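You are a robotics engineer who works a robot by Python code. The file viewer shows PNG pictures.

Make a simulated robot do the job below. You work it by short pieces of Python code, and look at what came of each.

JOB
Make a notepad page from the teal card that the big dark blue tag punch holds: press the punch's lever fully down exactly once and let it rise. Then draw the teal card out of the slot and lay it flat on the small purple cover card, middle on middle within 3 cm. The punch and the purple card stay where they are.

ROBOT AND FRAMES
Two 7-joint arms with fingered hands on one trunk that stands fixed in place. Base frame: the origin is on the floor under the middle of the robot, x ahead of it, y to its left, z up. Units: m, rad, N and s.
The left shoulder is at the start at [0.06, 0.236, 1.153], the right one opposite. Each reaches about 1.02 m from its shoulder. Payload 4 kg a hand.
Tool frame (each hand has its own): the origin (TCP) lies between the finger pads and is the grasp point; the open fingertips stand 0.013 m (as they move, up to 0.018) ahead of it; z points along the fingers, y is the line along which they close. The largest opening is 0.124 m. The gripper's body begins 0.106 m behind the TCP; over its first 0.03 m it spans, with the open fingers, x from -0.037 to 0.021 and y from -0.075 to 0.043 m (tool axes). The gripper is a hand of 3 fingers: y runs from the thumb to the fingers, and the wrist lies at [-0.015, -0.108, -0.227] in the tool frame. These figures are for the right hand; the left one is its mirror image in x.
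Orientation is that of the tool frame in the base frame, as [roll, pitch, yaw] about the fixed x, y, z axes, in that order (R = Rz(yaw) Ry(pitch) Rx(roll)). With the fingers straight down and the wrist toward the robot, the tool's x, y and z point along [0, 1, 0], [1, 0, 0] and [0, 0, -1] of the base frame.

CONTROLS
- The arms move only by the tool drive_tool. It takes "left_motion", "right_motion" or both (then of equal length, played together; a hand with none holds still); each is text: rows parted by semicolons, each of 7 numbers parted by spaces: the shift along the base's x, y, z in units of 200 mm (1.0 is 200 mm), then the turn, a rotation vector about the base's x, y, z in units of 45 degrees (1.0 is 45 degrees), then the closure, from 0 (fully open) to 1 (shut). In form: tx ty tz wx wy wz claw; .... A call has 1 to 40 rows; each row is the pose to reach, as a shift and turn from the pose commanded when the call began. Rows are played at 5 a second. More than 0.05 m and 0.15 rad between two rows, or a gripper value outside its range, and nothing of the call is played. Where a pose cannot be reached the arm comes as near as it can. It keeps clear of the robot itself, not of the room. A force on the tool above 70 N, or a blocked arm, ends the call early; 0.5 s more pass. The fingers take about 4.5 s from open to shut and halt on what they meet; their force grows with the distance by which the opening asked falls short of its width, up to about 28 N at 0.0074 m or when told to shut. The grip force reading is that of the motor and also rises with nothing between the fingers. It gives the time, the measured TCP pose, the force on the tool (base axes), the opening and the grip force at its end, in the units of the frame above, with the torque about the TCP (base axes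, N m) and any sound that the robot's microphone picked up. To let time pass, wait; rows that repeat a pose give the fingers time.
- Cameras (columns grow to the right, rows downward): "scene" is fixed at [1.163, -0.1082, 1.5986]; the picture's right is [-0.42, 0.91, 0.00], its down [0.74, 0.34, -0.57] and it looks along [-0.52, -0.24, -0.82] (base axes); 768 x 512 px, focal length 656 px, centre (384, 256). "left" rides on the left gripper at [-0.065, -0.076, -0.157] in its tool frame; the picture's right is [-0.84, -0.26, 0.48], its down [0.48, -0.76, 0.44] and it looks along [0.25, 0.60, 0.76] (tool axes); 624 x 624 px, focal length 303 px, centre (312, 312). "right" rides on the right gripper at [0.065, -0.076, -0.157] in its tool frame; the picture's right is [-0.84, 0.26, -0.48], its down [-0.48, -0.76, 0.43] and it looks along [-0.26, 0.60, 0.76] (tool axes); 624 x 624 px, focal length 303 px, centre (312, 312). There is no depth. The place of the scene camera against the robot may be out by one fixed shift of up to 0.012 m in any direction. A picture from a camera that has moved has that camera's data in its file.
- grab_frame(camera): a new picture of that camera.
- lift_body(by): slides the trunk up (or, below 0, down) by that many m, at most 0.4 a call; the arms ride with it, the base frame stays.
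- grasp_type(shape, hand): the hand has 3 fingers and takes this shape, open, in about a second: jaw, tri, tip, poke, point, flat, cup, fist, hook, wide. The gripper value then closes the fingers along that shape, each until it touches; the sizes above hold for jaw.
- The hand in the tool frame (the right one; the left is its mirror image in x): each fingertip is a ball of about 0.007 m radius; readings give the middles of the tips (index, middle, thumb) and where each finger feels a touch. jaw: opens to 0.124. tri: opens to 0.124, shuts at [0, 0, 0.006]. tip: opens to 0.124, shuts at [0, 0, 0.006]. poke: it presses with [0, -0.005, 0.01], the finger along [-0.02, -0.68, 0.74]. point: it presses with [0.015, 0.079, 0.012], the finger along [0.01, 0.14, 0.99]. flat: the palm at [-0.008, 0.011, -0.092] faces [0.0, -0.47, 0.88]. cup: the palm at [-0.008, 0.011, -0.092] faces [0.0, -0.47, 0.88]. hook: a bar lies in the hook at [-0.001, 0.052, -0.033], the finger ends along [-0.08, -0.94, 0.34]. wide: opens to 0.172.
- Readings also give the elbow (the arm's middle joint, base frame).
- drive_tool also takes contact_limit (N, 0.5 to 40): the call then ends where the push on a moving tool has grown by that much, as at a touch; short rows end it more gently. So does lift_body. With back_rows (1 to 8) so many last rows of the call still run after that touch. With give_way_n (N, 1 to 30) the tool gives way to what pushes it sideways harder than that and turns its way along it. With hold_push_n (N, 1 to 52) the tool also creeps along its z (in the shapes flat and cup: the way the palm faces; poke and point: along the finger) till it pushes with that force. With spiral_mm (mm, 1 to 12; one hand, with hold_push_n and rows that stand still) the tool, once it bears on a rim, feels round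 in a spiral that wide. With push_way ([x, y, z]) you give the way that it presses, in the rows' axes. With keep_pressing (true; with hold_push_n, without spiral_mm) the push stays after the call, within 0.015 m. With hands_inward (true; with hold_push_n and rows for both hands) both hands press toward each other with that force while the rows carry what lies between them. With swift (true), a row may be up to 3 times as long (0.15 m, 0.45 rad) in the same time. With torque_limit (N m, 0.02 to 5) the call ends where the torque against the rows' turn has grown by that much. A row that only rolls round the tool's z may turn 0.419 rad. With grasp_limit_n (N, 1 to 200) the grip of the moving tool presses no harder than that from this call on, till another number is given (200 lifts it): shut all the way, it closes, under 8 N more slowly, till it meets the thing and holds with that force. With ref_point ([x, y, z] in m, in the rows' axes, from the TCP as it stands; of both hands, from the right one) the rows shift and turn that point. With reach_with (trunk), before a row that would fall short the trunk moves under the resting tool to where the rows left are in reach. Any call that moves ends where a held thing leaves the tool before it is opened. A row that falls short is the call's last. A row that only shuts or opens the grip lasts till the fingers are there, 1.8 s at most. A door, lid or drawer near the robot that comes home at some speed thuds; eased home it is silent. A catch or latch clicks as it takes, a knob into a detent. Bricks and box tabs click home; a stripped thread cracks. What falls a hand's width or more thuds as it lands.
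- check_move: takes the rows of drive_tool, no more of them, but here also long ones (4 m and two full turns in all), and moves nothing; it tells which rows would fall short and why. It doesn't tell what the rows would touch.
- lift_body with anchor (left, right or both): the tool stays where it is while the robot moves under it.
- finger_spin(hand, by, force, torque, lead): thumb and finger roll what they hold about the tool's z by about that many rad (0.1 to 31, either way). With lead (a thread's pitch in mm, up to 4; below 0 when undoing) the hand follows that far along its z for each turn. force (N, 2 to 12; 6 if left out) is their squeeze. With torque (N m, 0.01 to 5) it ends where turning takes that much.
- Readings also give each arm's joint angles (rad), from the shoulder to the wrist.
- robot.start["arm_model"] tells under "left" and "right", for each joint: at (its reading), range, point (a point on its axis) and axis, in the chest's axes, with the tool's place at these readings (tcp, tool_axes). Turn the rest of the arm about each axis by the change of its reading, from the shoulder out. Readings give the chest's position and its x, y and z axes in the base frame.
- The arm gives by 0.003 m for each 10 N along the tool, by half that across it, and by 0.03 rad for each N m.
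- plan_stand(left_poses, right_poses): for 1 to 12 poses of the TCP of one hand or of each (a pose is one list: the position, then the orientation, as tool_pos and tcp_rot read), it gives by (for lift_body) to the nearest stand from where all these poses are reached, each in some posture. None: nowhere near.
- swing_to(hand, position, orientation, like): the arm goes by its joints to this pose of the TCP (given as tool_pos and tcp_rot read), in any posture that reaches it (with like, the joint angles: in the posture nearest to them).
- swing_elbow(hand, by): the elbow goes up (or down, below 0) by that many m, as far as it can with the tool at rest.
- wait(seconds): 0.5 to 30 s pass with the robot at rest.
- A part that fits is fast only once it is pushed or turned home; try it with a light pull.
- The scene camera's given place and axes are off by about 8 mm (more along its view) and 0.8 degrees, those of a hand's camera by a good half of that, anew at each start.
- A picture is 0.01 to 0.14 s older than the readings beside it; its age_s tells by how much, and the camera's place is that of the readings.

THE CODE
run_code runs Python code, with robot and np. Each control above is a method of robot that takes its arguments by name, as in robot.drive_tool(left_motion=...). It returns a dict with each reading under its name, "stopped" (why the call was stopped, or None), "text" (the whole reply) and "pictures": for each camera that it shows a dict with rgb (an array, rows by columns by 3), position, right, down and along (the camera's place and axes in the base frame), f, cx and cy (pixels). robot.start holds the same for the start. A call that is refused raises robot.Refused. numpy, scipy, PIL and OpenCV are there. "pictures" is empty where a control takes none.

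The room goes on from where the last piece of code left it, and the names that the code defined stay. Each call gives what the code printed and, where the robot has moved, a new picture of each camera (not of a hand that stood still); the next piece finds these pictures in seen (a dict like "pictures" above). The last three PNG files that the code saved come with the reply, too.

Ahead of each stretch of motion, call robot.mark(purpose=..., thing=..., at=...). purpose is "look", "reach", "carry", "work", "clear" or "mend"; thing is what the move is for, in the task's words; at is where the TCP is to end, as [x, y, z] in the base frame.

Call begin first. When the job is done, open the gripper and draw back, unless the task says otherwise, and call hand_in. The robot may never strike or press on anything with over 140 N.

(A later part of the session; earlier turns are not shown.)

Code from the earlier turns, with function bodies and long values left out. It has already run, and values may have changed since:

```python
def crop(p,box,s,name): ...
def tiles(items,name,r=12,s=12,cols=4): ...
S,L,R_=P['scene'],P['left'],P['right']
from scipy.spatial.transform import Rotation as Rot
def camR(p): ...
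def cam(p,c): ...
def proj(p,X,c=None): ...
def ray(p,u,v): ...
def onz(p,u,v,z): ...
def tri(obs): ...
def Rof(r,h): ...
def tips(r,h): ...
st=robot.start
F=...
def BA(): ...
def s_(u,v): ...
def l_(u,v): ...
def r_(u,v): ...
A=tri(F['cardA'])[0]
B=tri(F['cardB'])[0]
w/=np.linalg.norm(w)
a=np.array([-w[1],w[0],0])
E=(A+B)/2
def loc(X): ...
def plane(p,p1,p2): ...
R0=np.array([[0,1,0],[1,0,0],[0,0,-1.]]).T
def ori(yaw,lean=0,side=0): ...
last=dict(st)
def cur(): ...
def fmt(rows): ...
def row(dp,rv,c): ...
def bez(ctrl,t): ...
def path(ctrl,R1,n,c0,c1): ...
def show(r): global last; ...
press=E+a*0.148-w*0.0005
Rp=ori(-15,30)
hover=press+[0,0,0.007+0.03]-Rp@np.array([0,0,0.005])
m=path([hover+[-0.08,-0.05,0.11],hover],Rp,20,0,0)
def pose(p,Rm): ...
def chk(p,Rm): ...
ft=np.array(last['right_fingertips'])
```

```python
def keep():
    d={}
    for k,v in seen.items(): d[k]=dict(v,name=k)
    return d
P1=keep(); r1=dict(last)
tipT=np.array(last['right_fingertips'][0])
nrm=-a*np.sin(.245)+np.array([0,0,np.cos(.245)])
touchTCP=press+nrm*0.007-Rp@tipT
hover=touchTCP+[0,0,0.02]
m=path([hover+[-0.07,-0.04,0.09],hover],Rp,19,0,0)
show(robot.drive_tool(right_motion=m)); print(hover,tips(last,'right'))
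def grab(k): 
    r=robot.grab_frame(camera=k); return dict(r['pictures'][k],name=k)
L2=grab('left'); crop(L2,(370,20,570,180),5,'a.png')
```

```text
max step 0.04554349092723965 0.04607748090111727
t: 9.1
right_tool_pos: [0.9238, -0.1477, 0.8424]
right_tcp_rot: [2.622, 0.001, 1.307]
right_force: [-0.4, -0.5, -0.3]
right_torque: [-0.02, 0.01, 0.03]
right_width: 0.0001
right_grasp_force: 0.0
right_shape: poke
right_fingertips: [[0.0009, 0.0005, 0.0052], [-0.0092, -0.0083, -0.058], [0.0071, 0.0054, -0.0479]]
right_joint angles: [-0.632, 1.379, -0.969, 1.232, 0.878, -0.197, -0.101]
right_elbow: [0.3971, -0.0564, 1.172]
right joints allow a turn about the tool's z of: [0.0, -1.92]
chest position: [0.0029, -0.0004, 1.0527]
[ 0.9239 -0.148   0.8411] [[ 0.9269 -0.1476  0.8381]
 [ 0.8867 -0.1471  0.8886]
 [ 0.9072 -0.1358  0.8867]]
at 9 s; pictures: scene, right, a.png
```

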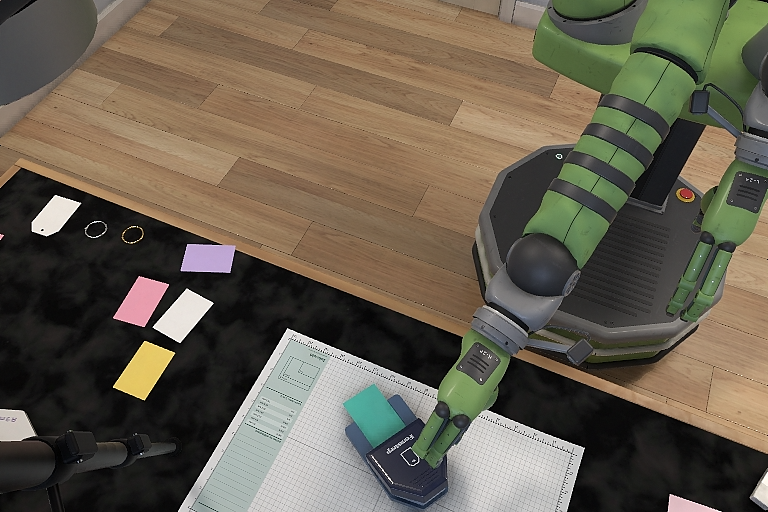

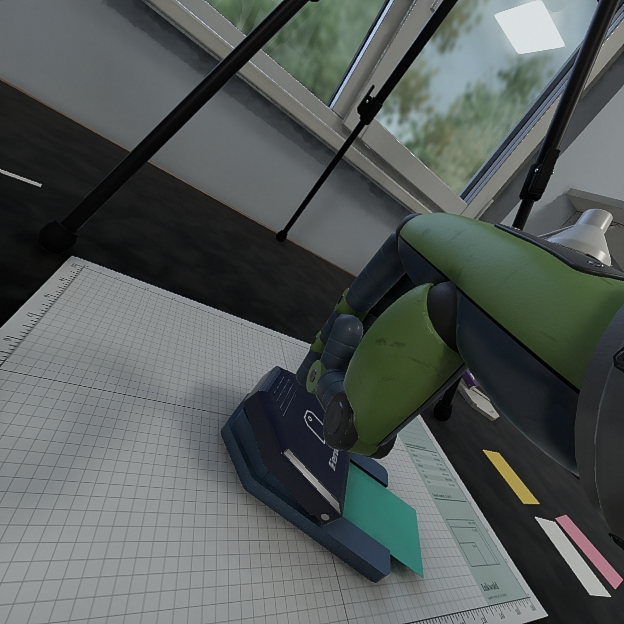

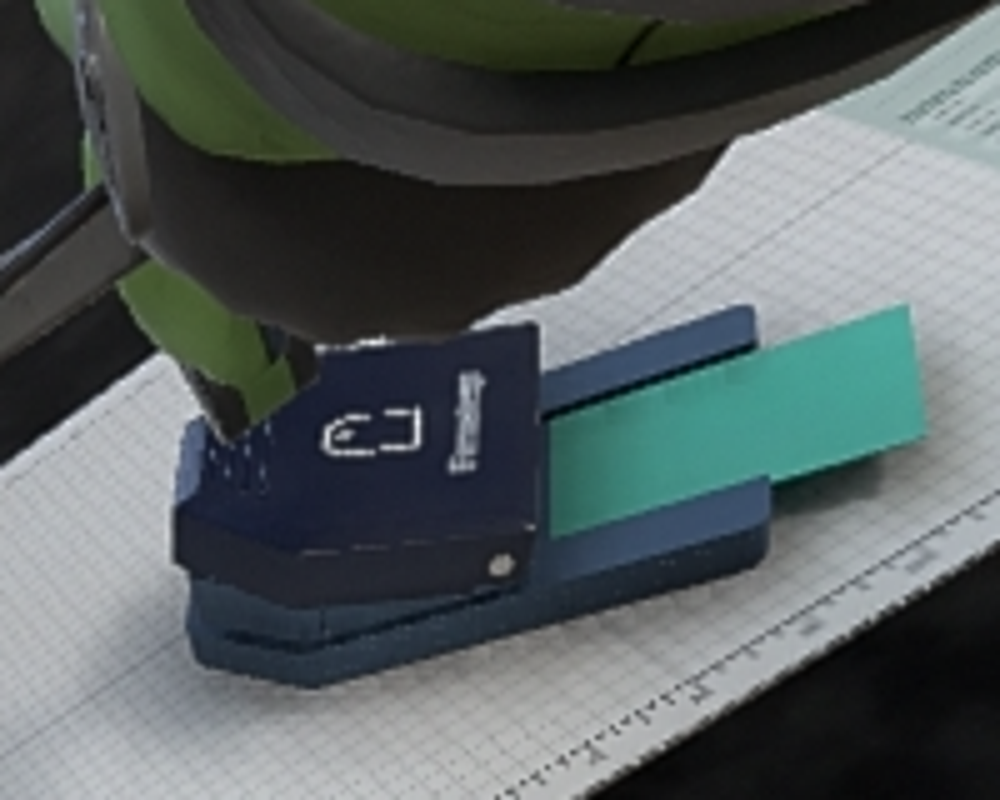

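```python
P2=keep(); r2=dict(last); R2=P2['right']; R1=P1['right']; L1=P1['left']
names=['cardA','cardB','matNR','matFL','iconH','backL','baseF','baseSh']
F['backL']=[s_(762,660),l_(90,352),r_(248,128)]
F['baseSh']=[l_(228,527),r_(192,378)];F['baseF']=[l_(686,440),r_(417,680)]
X={n:tri(F[n])[0] for n in F}
tiles([(R2,*proj(R2,X[n])) for n in names]+[(R1,*proj(R1,X[n])) for n in ['cardA','cardB','matNR','matFL']]+[(L1,*proj(L1,X[n])) for n in ['cardA','cardB','matNL','matFL']],'a.png')
im=np.clip((R2['rgb']/255.)**0.6*255,0,255).astype(np.uint8)
crop(im,(210,350,440,600),4.4,'b.png')
```

```text
at 9 s; pictures: a.png, b.png
```

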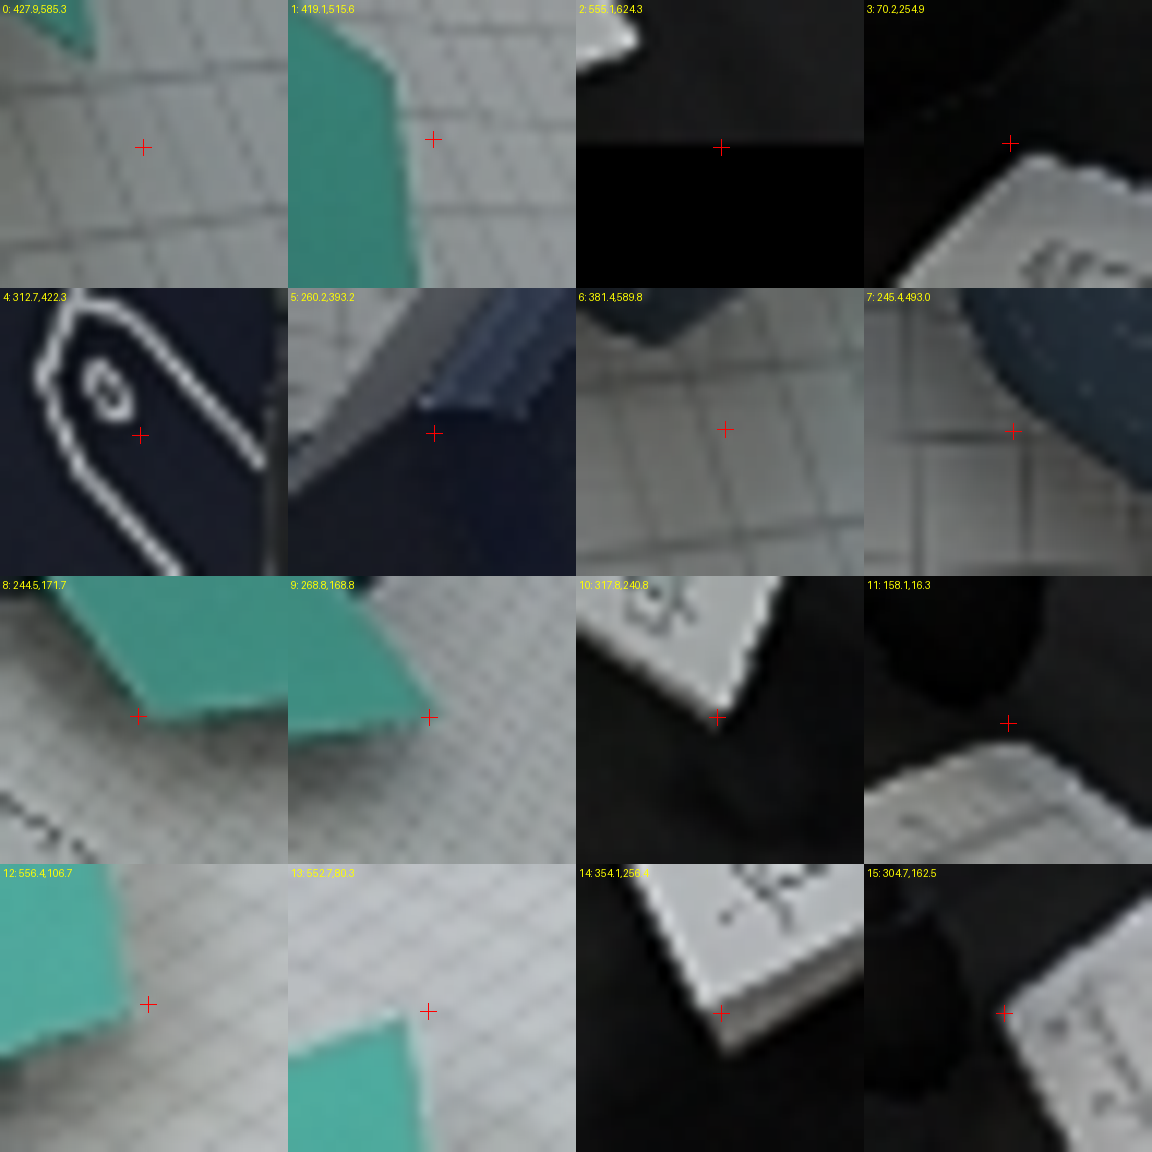

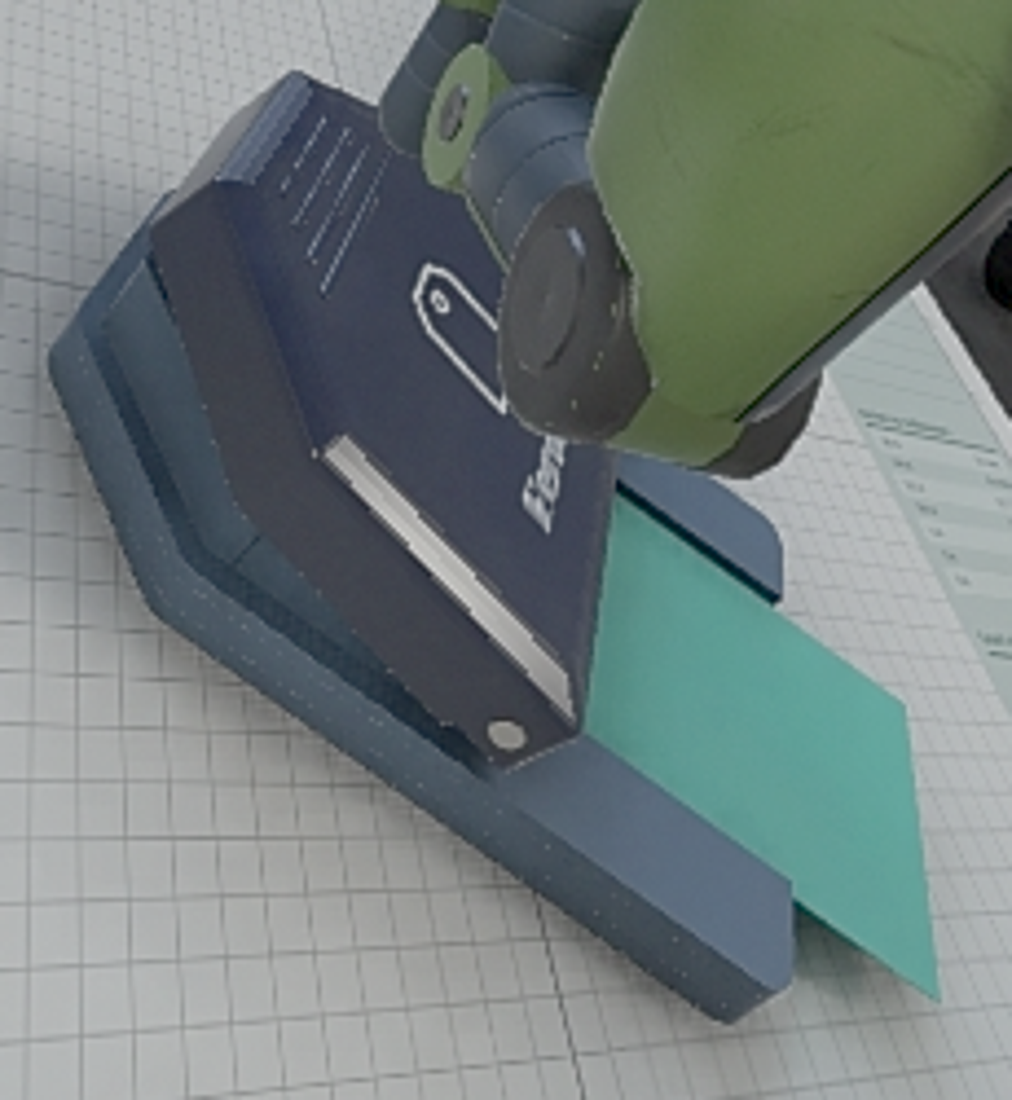

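```python
def q_(u,v): return (R2,210+u/4.4,350+v/4.4)
def l2(u,v): return (L2,370+u/5,20+v/5)
F['cardA']+=[(R2,424,578.5),(R1,245.3,172),(L1,555.3,107.6)]
F['cardB']+=[(R2,416,510.2),(R1,269.2,168.8),(L1,550.9,80.8)]
F['matNR']+=[(R2,548.6,615.8),(R1,318.2,240.9)]
F['matFL']+=[(R2,72,255.4),(R1,158.3,17.3),(L1,304.3,162)]
F['matNL']+=[(L1,353,255.8)]
F['iconH']+=[(R2,310,418.5)]
F['icon1']+=[q_(503,411)]
F['backL']+=[(R2,259.2,390.8)]
F['backR']=[s_(620,760),l_(97,265),r_(376,126),q_(293,69)]
F['levHL']+=[q_(580,733)]
F['pin']=[l_(422,434),q_(505,735),l2(501,566)]
F['baseSh']+=[q_(152,613)]
F['baseF']+=[q_(730,1025)]
F['railInL']=[l_(688,360),q_(792,883),l2(768,474),s_(403,183)]
F['shL']=[s_(752,462),l_(213,420),q_(316,455)]
BA()
def frame():
    global A,B,w,a,E
    A=tri(F['cardA'])[0];B=tri(F['cardB'])[0]
    w=(tri(F['railR'])[0]-tri(F['railL'])[0])+(B-A)+(tri(F['levHR'])[0]-tri(F['levHL'])[0]);w[2]=0;w/=np.linalg.norm(w);a=np.array([-w[1],w[0],0]);E=(A+B)/2
    print();print(w,np.degrees(np.arctan2(w[1],w[0])),E)
    for n in F: print(n,loc(tri(F[n])[0]))
frame(); print('tip',loc(tips(last,'right')[0]))
print(L1['position'],L2['position'])
```

```text
{'scene': array([-0.0009,  0.0046, -0.0012, -0.0023,  0.0122,  0.0099]), 'left': array([-0.0005,  0.0016,  0.0031, -0.0011, -0.0082,  0.0023]), 'right': array([-0.0027,  0.0037, -0.0098, -0.0022, -0.0002,  0.0046])} 43.121879567850286
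matNR [ 0.8076 -0.4145  0.7617] [[0.3, 0.3], [0.7, -0.1], [0.4, 0.7], [-0.4, 0.1]]
matNL [0.8077 0.0181 0.7693] [[-0.4, -0.5], [-1.0, -0.2], [0.4, 0.2], [0.4, 0.5]]
matFL [1.0927 0.019  0.7618] [[0.1, -0.1], [0.2, -0.0], [-0.2, -1.0], [-0.1, -0.4], [0.6, 0.8]]
matFR [ 1.0894 -0.4154  0.7618] [[-0.0, -0.1], [-0.1, 0.1]]
cardA [ 0.8389 -0.2639  0.7714] [[-0.2, -0.1], [-0.2, -0.1], [0.1, 0.0], [0.0, -0.6], [-0.6, 0.2], [0.3, -0.3]]
cardB [ 0.8822 -0.2899  0.7711] [[-0.1, 0.2], [0.0, -0.2], [0.0, -0.4], [-0.1, -0.1], [-0.4, 0.2], [0.9, -0.1]]
pur1 [ 0.7095 -0.5625  0.7567] [[-0.1, -0.1], [-0.1, -0.0]]
pur2 [ 0.7576 -0.5423  0.7573] [[-0.1, -0.1], [-0.1, -0.0]]
wh2 [ 0.8079 -0.5878  0.7575] [[0.1, 0.0], [0.0, 0.0]]
pk [ 0.8894 -0.6051  0.7577] [[0.4, 0.3], [0.3, 0.1]]
levHL [ 0.8652 -0.1874  0.7902] [[0.9, -0.2], [-0.5, 1.1], [1.9, -0.4], [-0.3, 2.0]]
levHR [ 0.9361 -0.2306  0.7899] [[-0.0, -0.2], [-0.5, -0.3], [-0.1, 0.4]]
icon1 [ 0.9085 -0.183   0.7988] [[-0.6, 0.3], [0.2, -0.4], [-0.7, -0.2], [0.1, 0.4]]
icon2 [ 0.9212 -0.1908  0.7993] [[-0.1, -0.1], [-0.1, -0.1], [-0.1, 0.1]]
iconH [ 0.9235 -0.1721  0.8037] [[-0.0, 0.2], [-0.1, -0.0], [0.4, 0.1]]
railL [ 0.8401 -0.2279  0.7744] [[0.3, -0.3], [-0.6, 0.5], [0.7, 0.1]]
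railR [ 0.9112 -0.2718  0.7741] [[0.3, -0.0], [-0.2, -0.1], [0.2, 0.2]]
backL [ 0.9305 -0.1279  0.8113] [[-0.4, -0.4], [-0.3, 0.8], [0.3, -0.2], [0.1, -0.5]]
baseSh [ 0.894  -0.1396  0.7632] [[0.1, 0.6], [0.2, -0.2], [0.6, -0.6]]
baseF [ 0.8419 -0.2286  0.7624] [[-0.6, 0.3], [-0.0, 0.3], [1.1, -0.6]]
backR [ 0.9603 -0.146   0.8112] [[-0.5, 0.3], [0.2, -0.3], [-0.6, -0.2], [0.2, 0.1]]
pin [ 0.8695 -0.1811  0.7826] [[-0.1, 0.4], [-0.4, -0.1], [0.3, -0.7]]
railInL [ 0.8543 -0.2377  0.7732] [[-0.1, 0.1], [-0.9, 0.1], [0.4, -0.6], [0.0, -0.1]]
shL [ 0.8925 -0.1425  0.804 ] [[0.6, 0.6], [0.6, -0.4], [0.1, 0.3]]
scene [ 0.4 -2.7]; scene [ 1.6 -0.9]; scene [-0.4  0.1]; scene [ 0.7 -0.4]; scene [ 0.4 -0.3]; scene [ 1.3 -0.3]; left [ 1.  -0.2]; left [0.7 0.5]; left [-2.8 -5. ]; right [-0.8  0.2]; right [-0.5  0.9]; right [ 0.6 -3. ]; 
[ 0.8534 -0.5213  0.    ] -31.41728283283457 [ 0.8606 -0.2769  0.7713]
matNR [-0.1451  0.0266  0.7617]
matNL [ 0.2242 -0.1989  0.7693]
matFL [0.3736 0.0439 0.7618]
matFR [0.0011 0.2675 0.7618]
cardA [-0.0002 -0.0253  0.7714]
cardB [0.0002 0.0253 0.7711]
pur1 [-0.3225  0.02    0.7567]
pur2 [-0.2801  0.0505  0.7573]
wh2 [-0.2928  0.1171  0.7575]
pk [-0.2651  0.1957  0.7577]
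levHL [ 0.0788 -0.0427  0.7902]
levHR [0.0789 0.0403 0.7899]
icon1 [ 0.1051 -0.008   0.7988]
icon2 [0.1051 0.0069 0.7993]
iconH [ 0.1223 -0.001   0.8037]
railL [ 0.0312 -0.043   0.7744]
railR [0.0307 0.0406 0.7741]
backL [ 0.1636 -0.018   0.8113]
baseSh [ 0.1346 -0.043   0.7632]
baseF [ 0.0315 -0.0412  0.7624]
backR [0.1637 0.0169 0.8112]
pin [ 0.0864 -0.0423  0.7826]
railInL [ 0.0301 -0.0258  0.7732]
shL [ 0.1313 -0.0428  0.804 ]
tip [ 0.1449 -0.0108  0.8381]
[ 0.5201 -0.0085  1.0755] [ 0.5192 -0.0071  1.0753]
at 9 s; pictures: none, as the robot has not moved
```

```python
def W(s,ww,z): 
    p=E+a*s+w*ww; p[2]=z; return p
t0=tips(last,'right')[0]
tc=W(0.145,-0.001,0.817)
robot.mark(purpose='work',thing="the punch's lever",at=[float(x) for x in W(0.150,-0.001,0.801)-(t0-cur()[0])])
pts=[bez([t0,tc+[0,0,.012],tc],t) for t in (0.2,0.45,0.7,0.88,1)]+[tc+a*0.00025*k-[0,0,.001*k] for k in (2.5,5,7.5,10)]
show(robot.drive_tool(right_motion=fmt([row(p-t0,[0,0,0],0) for p in pts])))
def gam(p,g=0.6): return np.clip((p['rgb']/255.)**g*255,0,255).astype(np.uint8)
def rep():
    print('tip',loc(tips(last,'right')[0]),'F a,w,z',np.array(last['right_force'])@np.array([a,w,[0,0,1]]).T)
    crop(gam(grab('right')),(190,290,450,590),3.4,'a.png')
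rep()
```

```text
t: 11.4
right_tool_pos: [0.9332, -0.1509, 0.8152]
right_tcp_rot: [2.616, -0.002, 1.309]
right_force: [-1.8, -1.2, 6.0]
right_torque: [0.0, -0.02, 0.0]
right_width: 0.0001
right_grasp_force: 0.1
right_shape: poke
right_fingertips: [[-0.0001, -0.0011, 0.0034], [-0.0092, -0.0083, -0.058], [0.0071, 0.0054, -0.0479]]
right_touch: [[0.0031, -0.0009, 0.0125], -, -]
right_joint angles: [-0.572, 1.422, -0.93, 1.162, 0.932, -0.223, -0.168]
right_elbow: [0.4097, -0.0731, 1.1503]
right joints allow a turn about the tool's z of: [0.0, -0.873]
chest position: [0.0023, -0.0013, 1.0538]
tip [ 0.1455 -0.003   0.8117] F a,w,z [-1.9624 -0.9106  6.    ]
at 11 s; pictures: scene, right, a.png
```

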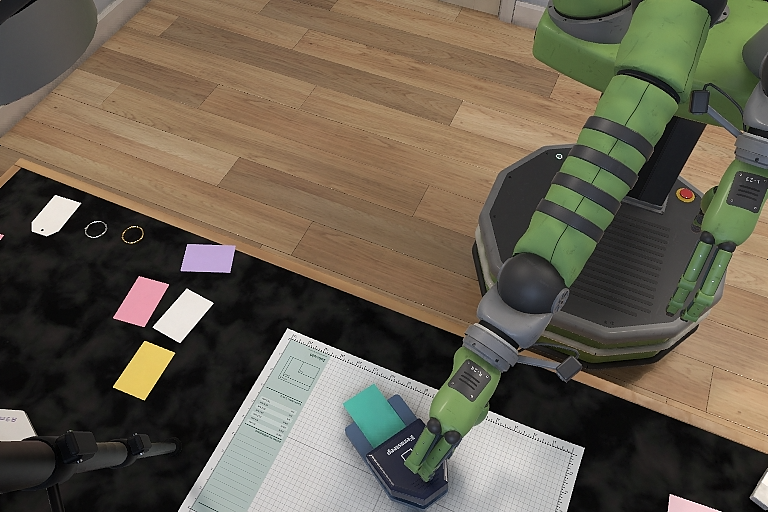

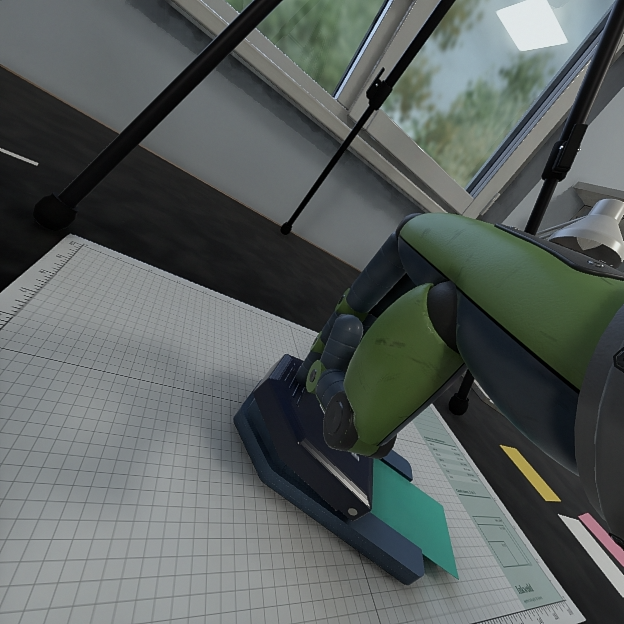

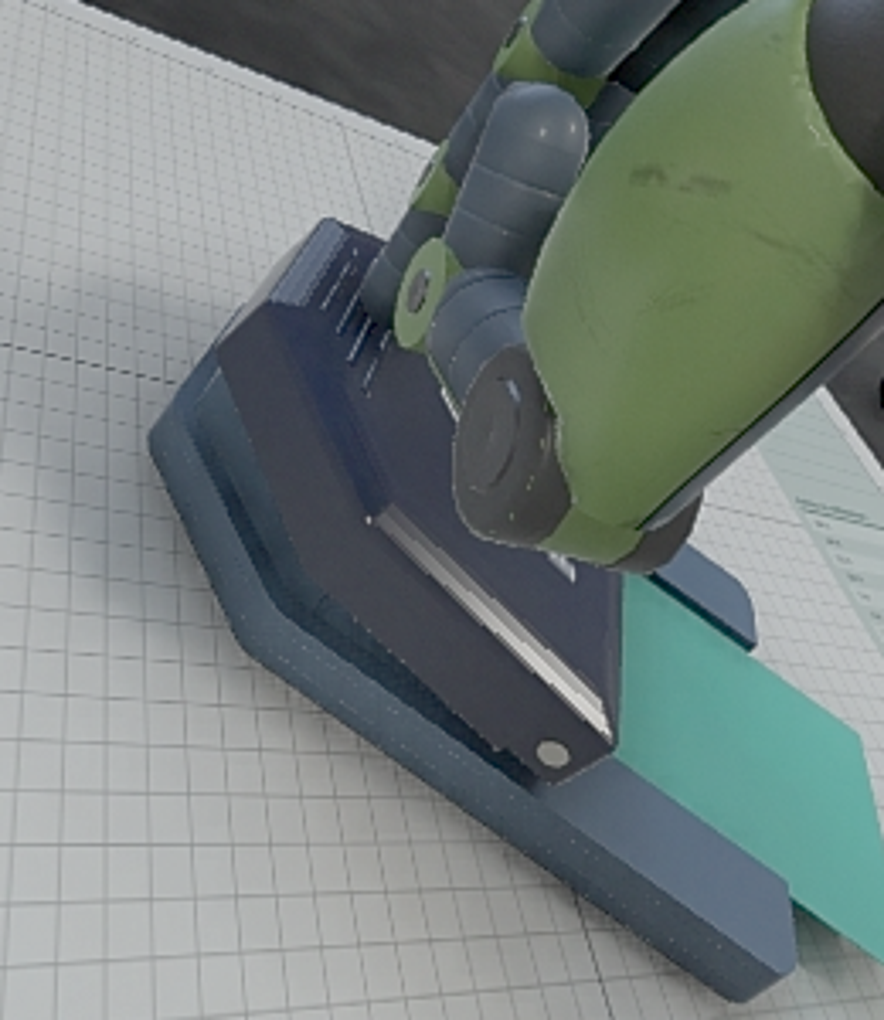

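```python
P3=keep()
def down(mm,n,fa=0.3,fw=0.08):
    d=(a*fa+w*fw-np.array([0,0,1.]))*mm/1000
    show(robot.drive_tool(right_motion=fmt([row(d*k/n,[0,0,0],0) for k in range(1,n+1)]))); rep()
down(11,4)
```

```text
t: 12.6
right_tool_pos: [0.9362, -0.1472, 0.8084]
right_tcp_rot: [2.614, -0.003, 1.308]
right_force: [-4.2, -1.2, 10.2]
right_torque: [-0.02, -0.05, -0.04]
right_width: 0.0001
right_grasp_force: 0.2
right_shape: poke
right_fingertips: [[0.0001, -0.0005, 0.005], [-0.0092, -0.0083, -0.058], [0.0071, 0.0054, -0.0479]]
right_touch: [[0.003, 0.0009, 0.014], -, -]
right_joint angles: [-0.553, 1.426, -0.894, 1.141, 0.986, -0.244, -0.243]
right_elbow: [0.4119, -0.0779, 1.1486]
right joints allow a turn about the tool's z of: [0.0, 0.0]
chest position: [0.0019, -0.0012, 1.0533]
tip [ 0.1508 -0.0011  0.8038] F a,w,z [-3.2134 -2.9587 10.2   ]
at 13 s; pictures: scene, right, a.png
```

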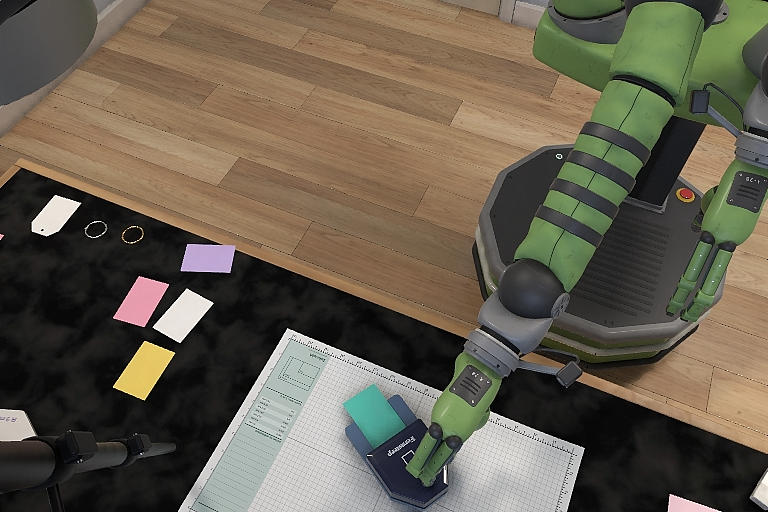

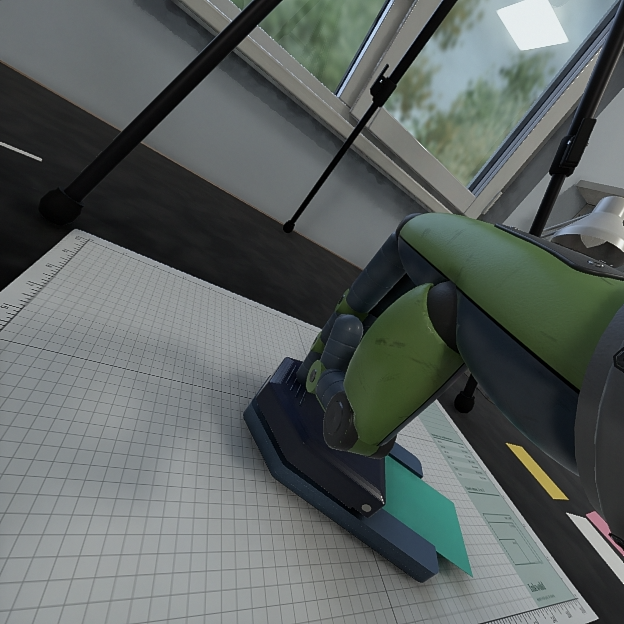

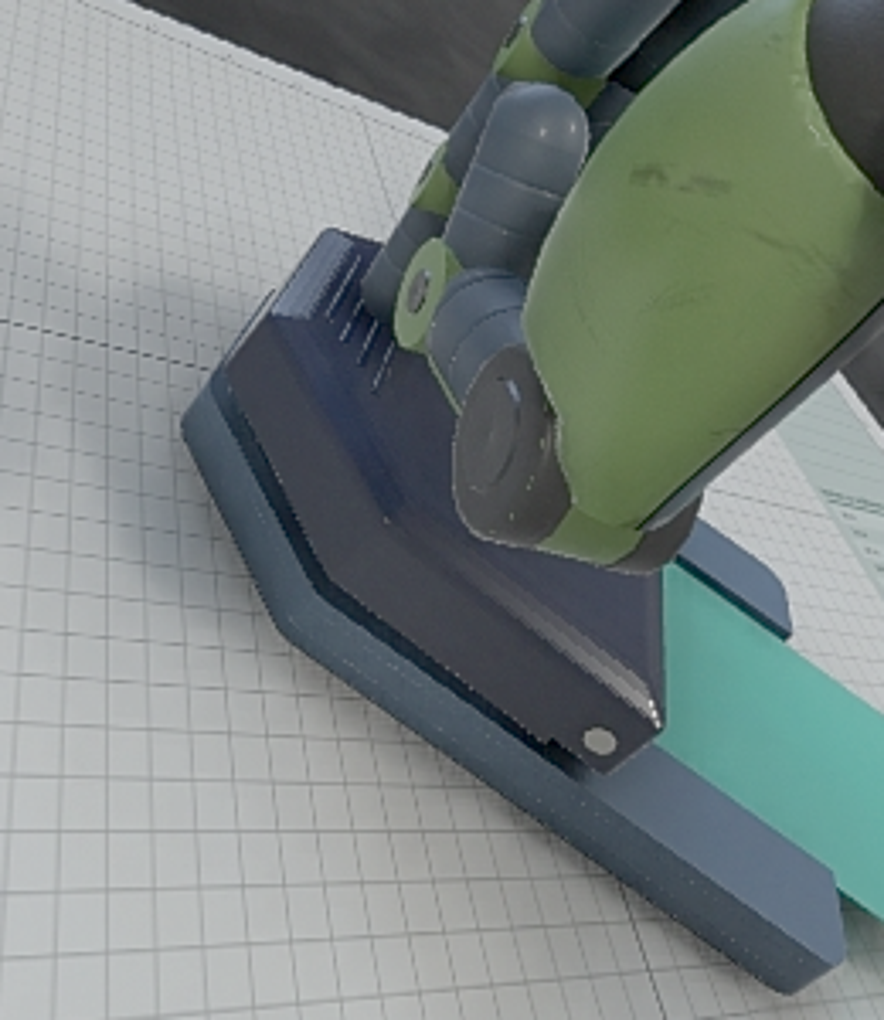

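```python
P4=keep(); r4=dict(last)
down(8,3,fa=0.05,fw=-0.05)
```

```text
t: 13.5
right_tool_pos: [0.9354, -0.1486, 0.8049]
right_tcp_rot: [2.604, -0.003, 1.311]
right_force: [-4.9, -2.8, 18.2]
right_torque: [-0.03, -0.12, -0.02]
right_width: 0.0001
right_grasp_force: 0.2
right_shape: poke
right_fingertips: [[0.0002, 0.0009, 0.0048], [-0.0092, -0.0083, -0.058], [0.0071, 0.0054, -0.0479]]
right_touch: [[0.0034, 0.0017, 0.0145], -, -]
right_joint angles: [-0.55, 1.433, -0.888, 1.138, 0.979, -0.258, -0.236]
right_elbow: [0.413, -0.0747, 1.1448]
right joints allow a turn about the tool's z of: [0.0, 0.0]
chest position: [0.0009, -0.0016, 1.0528]
heard: thud
tip [0.1496 0.     0.8012] F a,w,z [-4.9437 -2.7221 18.2   ]
at 13 s; pictures: scene, right, a.png
```

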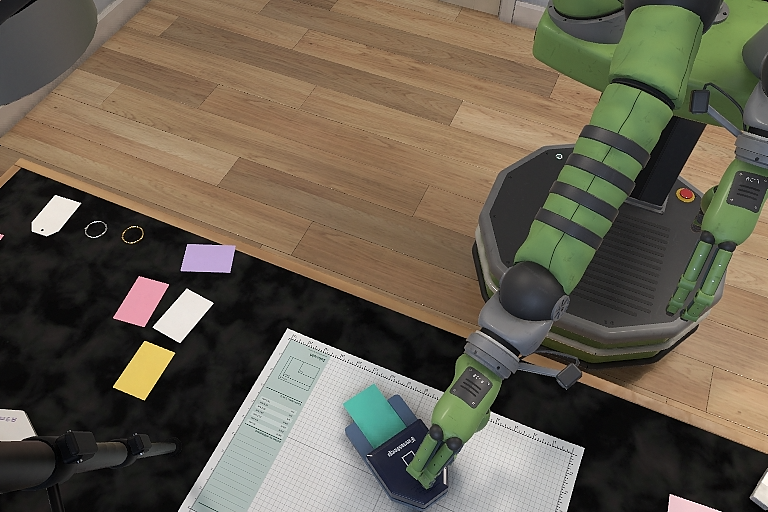

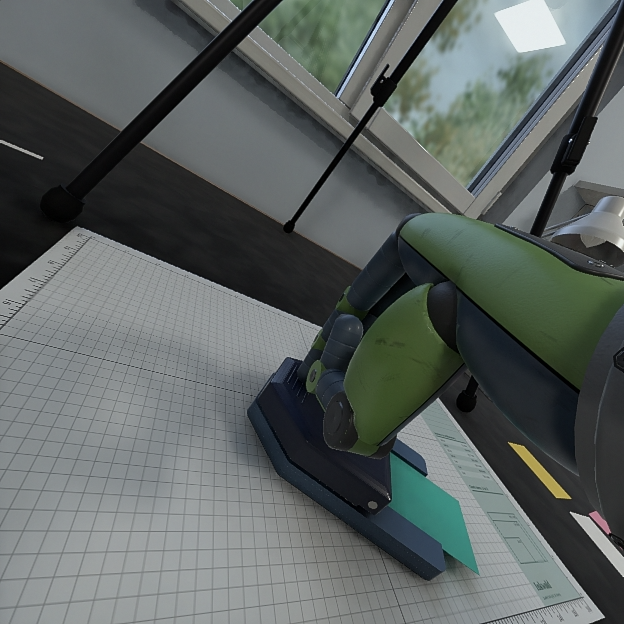

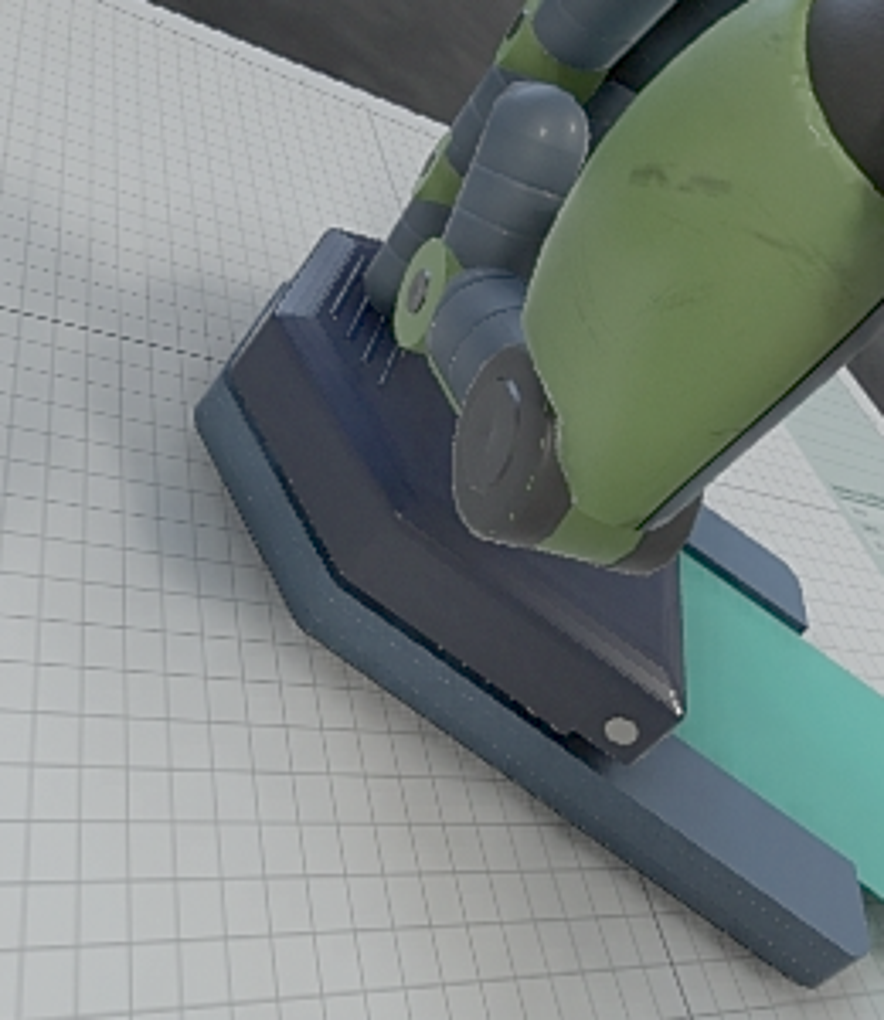

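```python
P5=keep(); r5=dict(last)
down(5,2,fa=-0.05,fw=-0.05)
```

```text
t: 14.1
right_tool_pos: [0.9358, -0.1485, 0.805]
right_tcp_rot: [2.6, -0.004, 1.31]
right_force: [-5.7, -3.0, 26.0]
right_torque: [0.05, -0.16, -0.05]
right_width: 0.0001
right_grasp_force: 0.0
right_shape: poke
right_fingertips: [[0.0002, 0.0009, 0.0048], [-0.0092, -0.0083, -0.058], [0.0071, 0.0054, -0.0479]]
right_touch: [[0.0032, 0.0008, 0.014], -, -]
right_joint angles: [-0.546, 1.435, -0.883, 1.136, 0.972, -0.267, -0.232]
right_elbow: [0.418, -0.0777, 1.1436]
right joints allow a turn about the tool's z of: [0.0, 0.0]
chest position: [0.0004, 0.0003, 1.0527]
tip [0.1499 0.0003 0.8014] F a,w,z [-5.5314 -3.3005 26.    ]
at 14 s; pictures: scene, a.png
```

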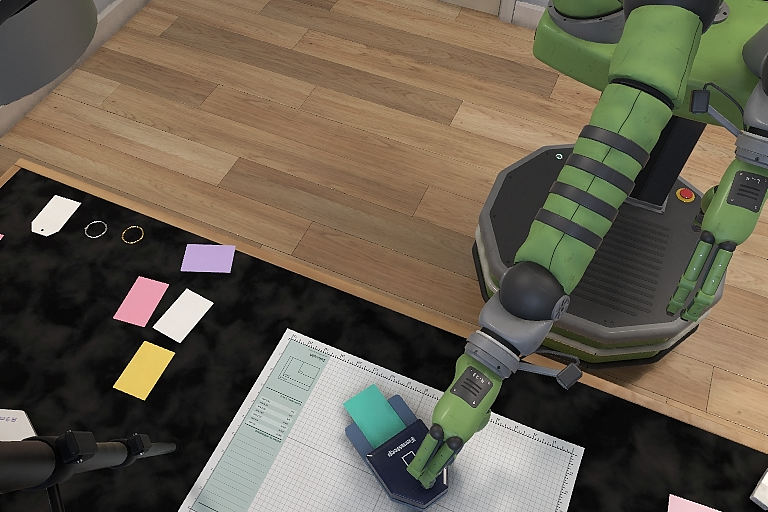

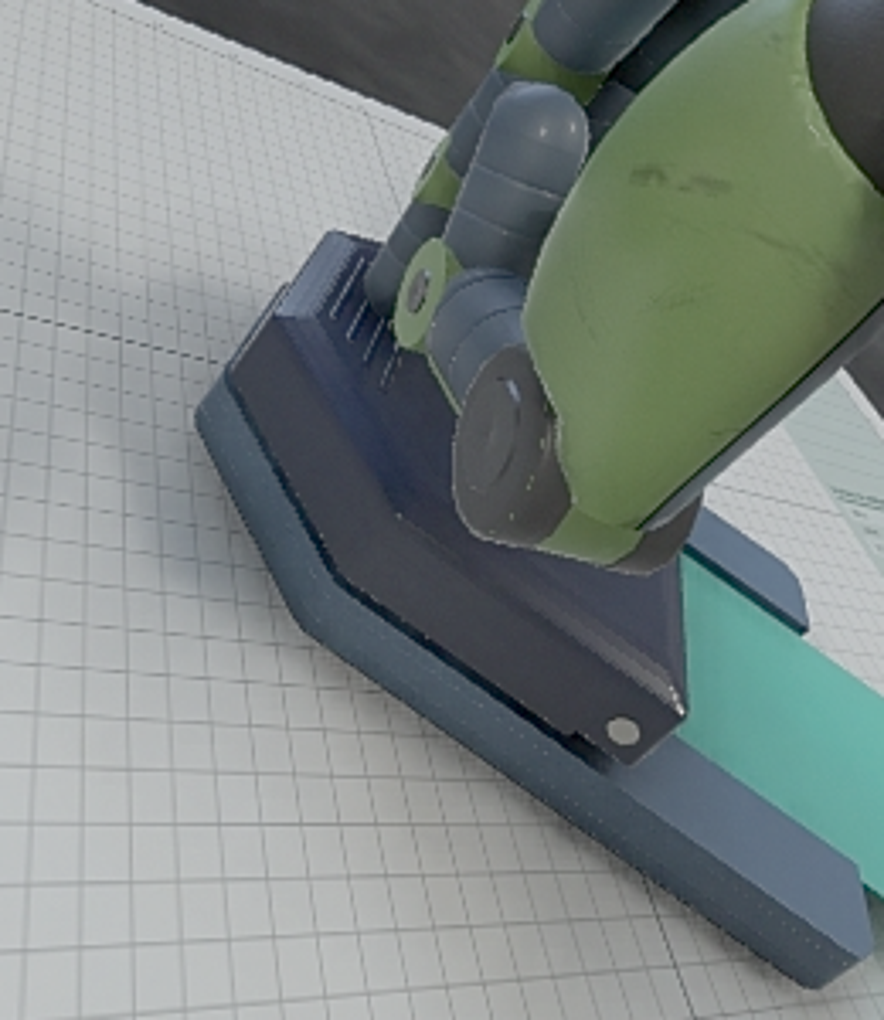

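```python
Z=np.array([0,0,1.])
cmd=hover+(pts[-1]-t0)+(a*.3+w*.08-Z)*.011+(a*.05-w*.05-Z)*.008+(-a*.05-w*.05-Z)*.005
Rg=ori(-31.4)
over=W(0.012,0,0.83)
robot.mark(purpose='clear',thing="the punch's lever",at=[float(x) for x in cmd+Z*.05-a*.008])
ups=[Z*.007,Z*.015,Z*.022-a*.002,Z*.029-a*.004,Z*.038-a*.006,Z*.05-a*.008]
show(robot.drive_tool(right_motion=fmt([row(d,[0,0,0],0) for d in ups])))
cmd=cmd+ups[-1]; print(cmd)
robot.mark(purpose='reach',thing="the teal card",at=[float(x) for x in W(0.012,0,0.78)])
show(robot.drive_tool(right_motion=path([W(0.09,0,0.87),over],Rg,11,0,0)))
P6={'right':grab('right')}; r6=dict(last)
show(robot.grasp_type(shape='jaw',hand='right'))
```

```text
t: 15.8
right_tool_pos: [0.931, -0.1554, 0.8377]
right_tcp_rot: [2.622, 0.0, 1.311]
right_force: [0.2, 0.2, -0.3]
right_torque: [0.01, 0.02, 0.0]
right_width: 0.0001
right_grasp_force: 0.1
right_shape: poke
right_fingertips: [[-0.0001, -0.0007, 0.0051], [-0.0092, -0.0083, -0.058], [0.0071, 0.0054, -0.0479]]
right_joint angles: [-0.574, 1.358, -0.89, 1.196, 0.948, -0.229, -0.246]
right_elbow: [0.4062, -0.0787, 1.174]
right joints allow a turn about the tool's z of: [0.0, -1.745]
chest position: [0.0024, -0.0, 1.0533]
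[ 0.9314 -0.1549  0.836 ]
max step 0.018205080023886554 0.08058672787754433
t: 18.8
right_tool_pos: [0.8675, -0.2674, 0.8306]
right_tcp_rot: [3.135, -0.001, 1.022]
right_force: [0.4, -0.7, -0.8]
right_torque: [-0.02, 0.02, 0.03]
right_width: 0.0001
right_grasp_force: 0.1
right_shape: poke
right_fingertips: [[0.0005, -0.0002, 0.0051], [-0.0092, -0.0083, -0.058], [0.0071, 0.0054, -0.0479]]
right_joint angles: [-0.52, 1.459, -1.368, 1.059, 0.962, 0.637, 0.155]
right_elbow: [0.424, -0.094, 1.1453]
right joints allow a turn about the tool's z of: [0.698, -1.396]
chest position: [0.0025, -0.0002, 1.0538]
t: 19.7
right_tool_pos: [0.8676, -0.2675, 0.8306]
right_tcp_rot: [3.135, -0.001, 1.022]
right_force: [1.0, 1.0, 0.2]
right_torque: [0.0, -0.01, -0.01]
right_width: 0.1156
right_grasp_force: 0.2
right_shape: jaw
right_fingertips: [[0.0044, 0.0654, 0.0059], [-0.0101, 0.0606, 0.0049], [-0.0002, -0.0663, 0.0024]]
right_joint angles: [-0.518, 1.459, -1.368, 1.059, 0.96, 0.637, 0.155]
right_elbow: [0.424, -0.094, 1.1453]
chest position: [0.0025, -0.0002, 1.0538]
at 20 s; pictures: scene, right
```

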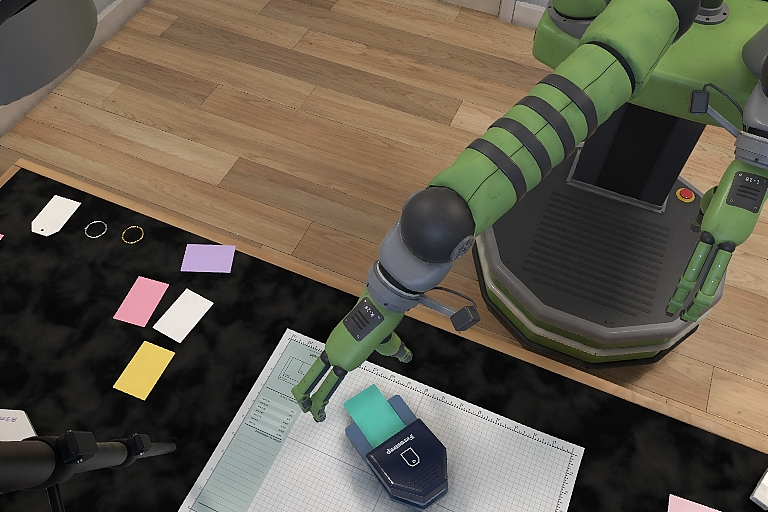

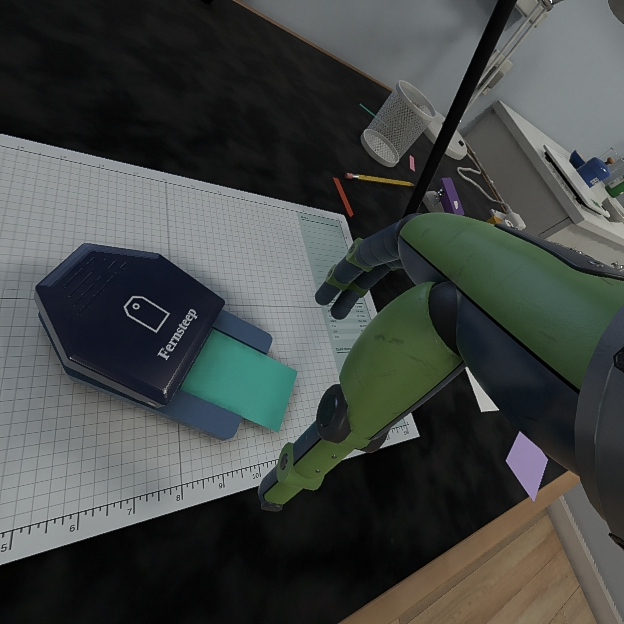

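```python
P7=keep(); r7=dict(last); R7=P7['right']; S7=P7['scene']
X={n:tri(F[n])[0] for n in F}
pc=np.array([onz(S,100+u/5,225+v/5,.7573) for u,v in[(436,94),(679,103),(653,240),(402,232)]])
names=['cardA','cardB','matNR','matFR','iconH','backL','backR','icon1','icon2','railInL']
tiles([(R7,*proj(R7,X[n])) for n in names]+[(R7,*proj(R7,p)) for p in pc]+[(S7,*proj(S7,X[n])) for n in ['cardA','cardB']],'a.png')
crop(gam(R7),(150,270,370,520),4.2,'b.png')
```

```text
at 20 s; pictures: a.png, b.png
```

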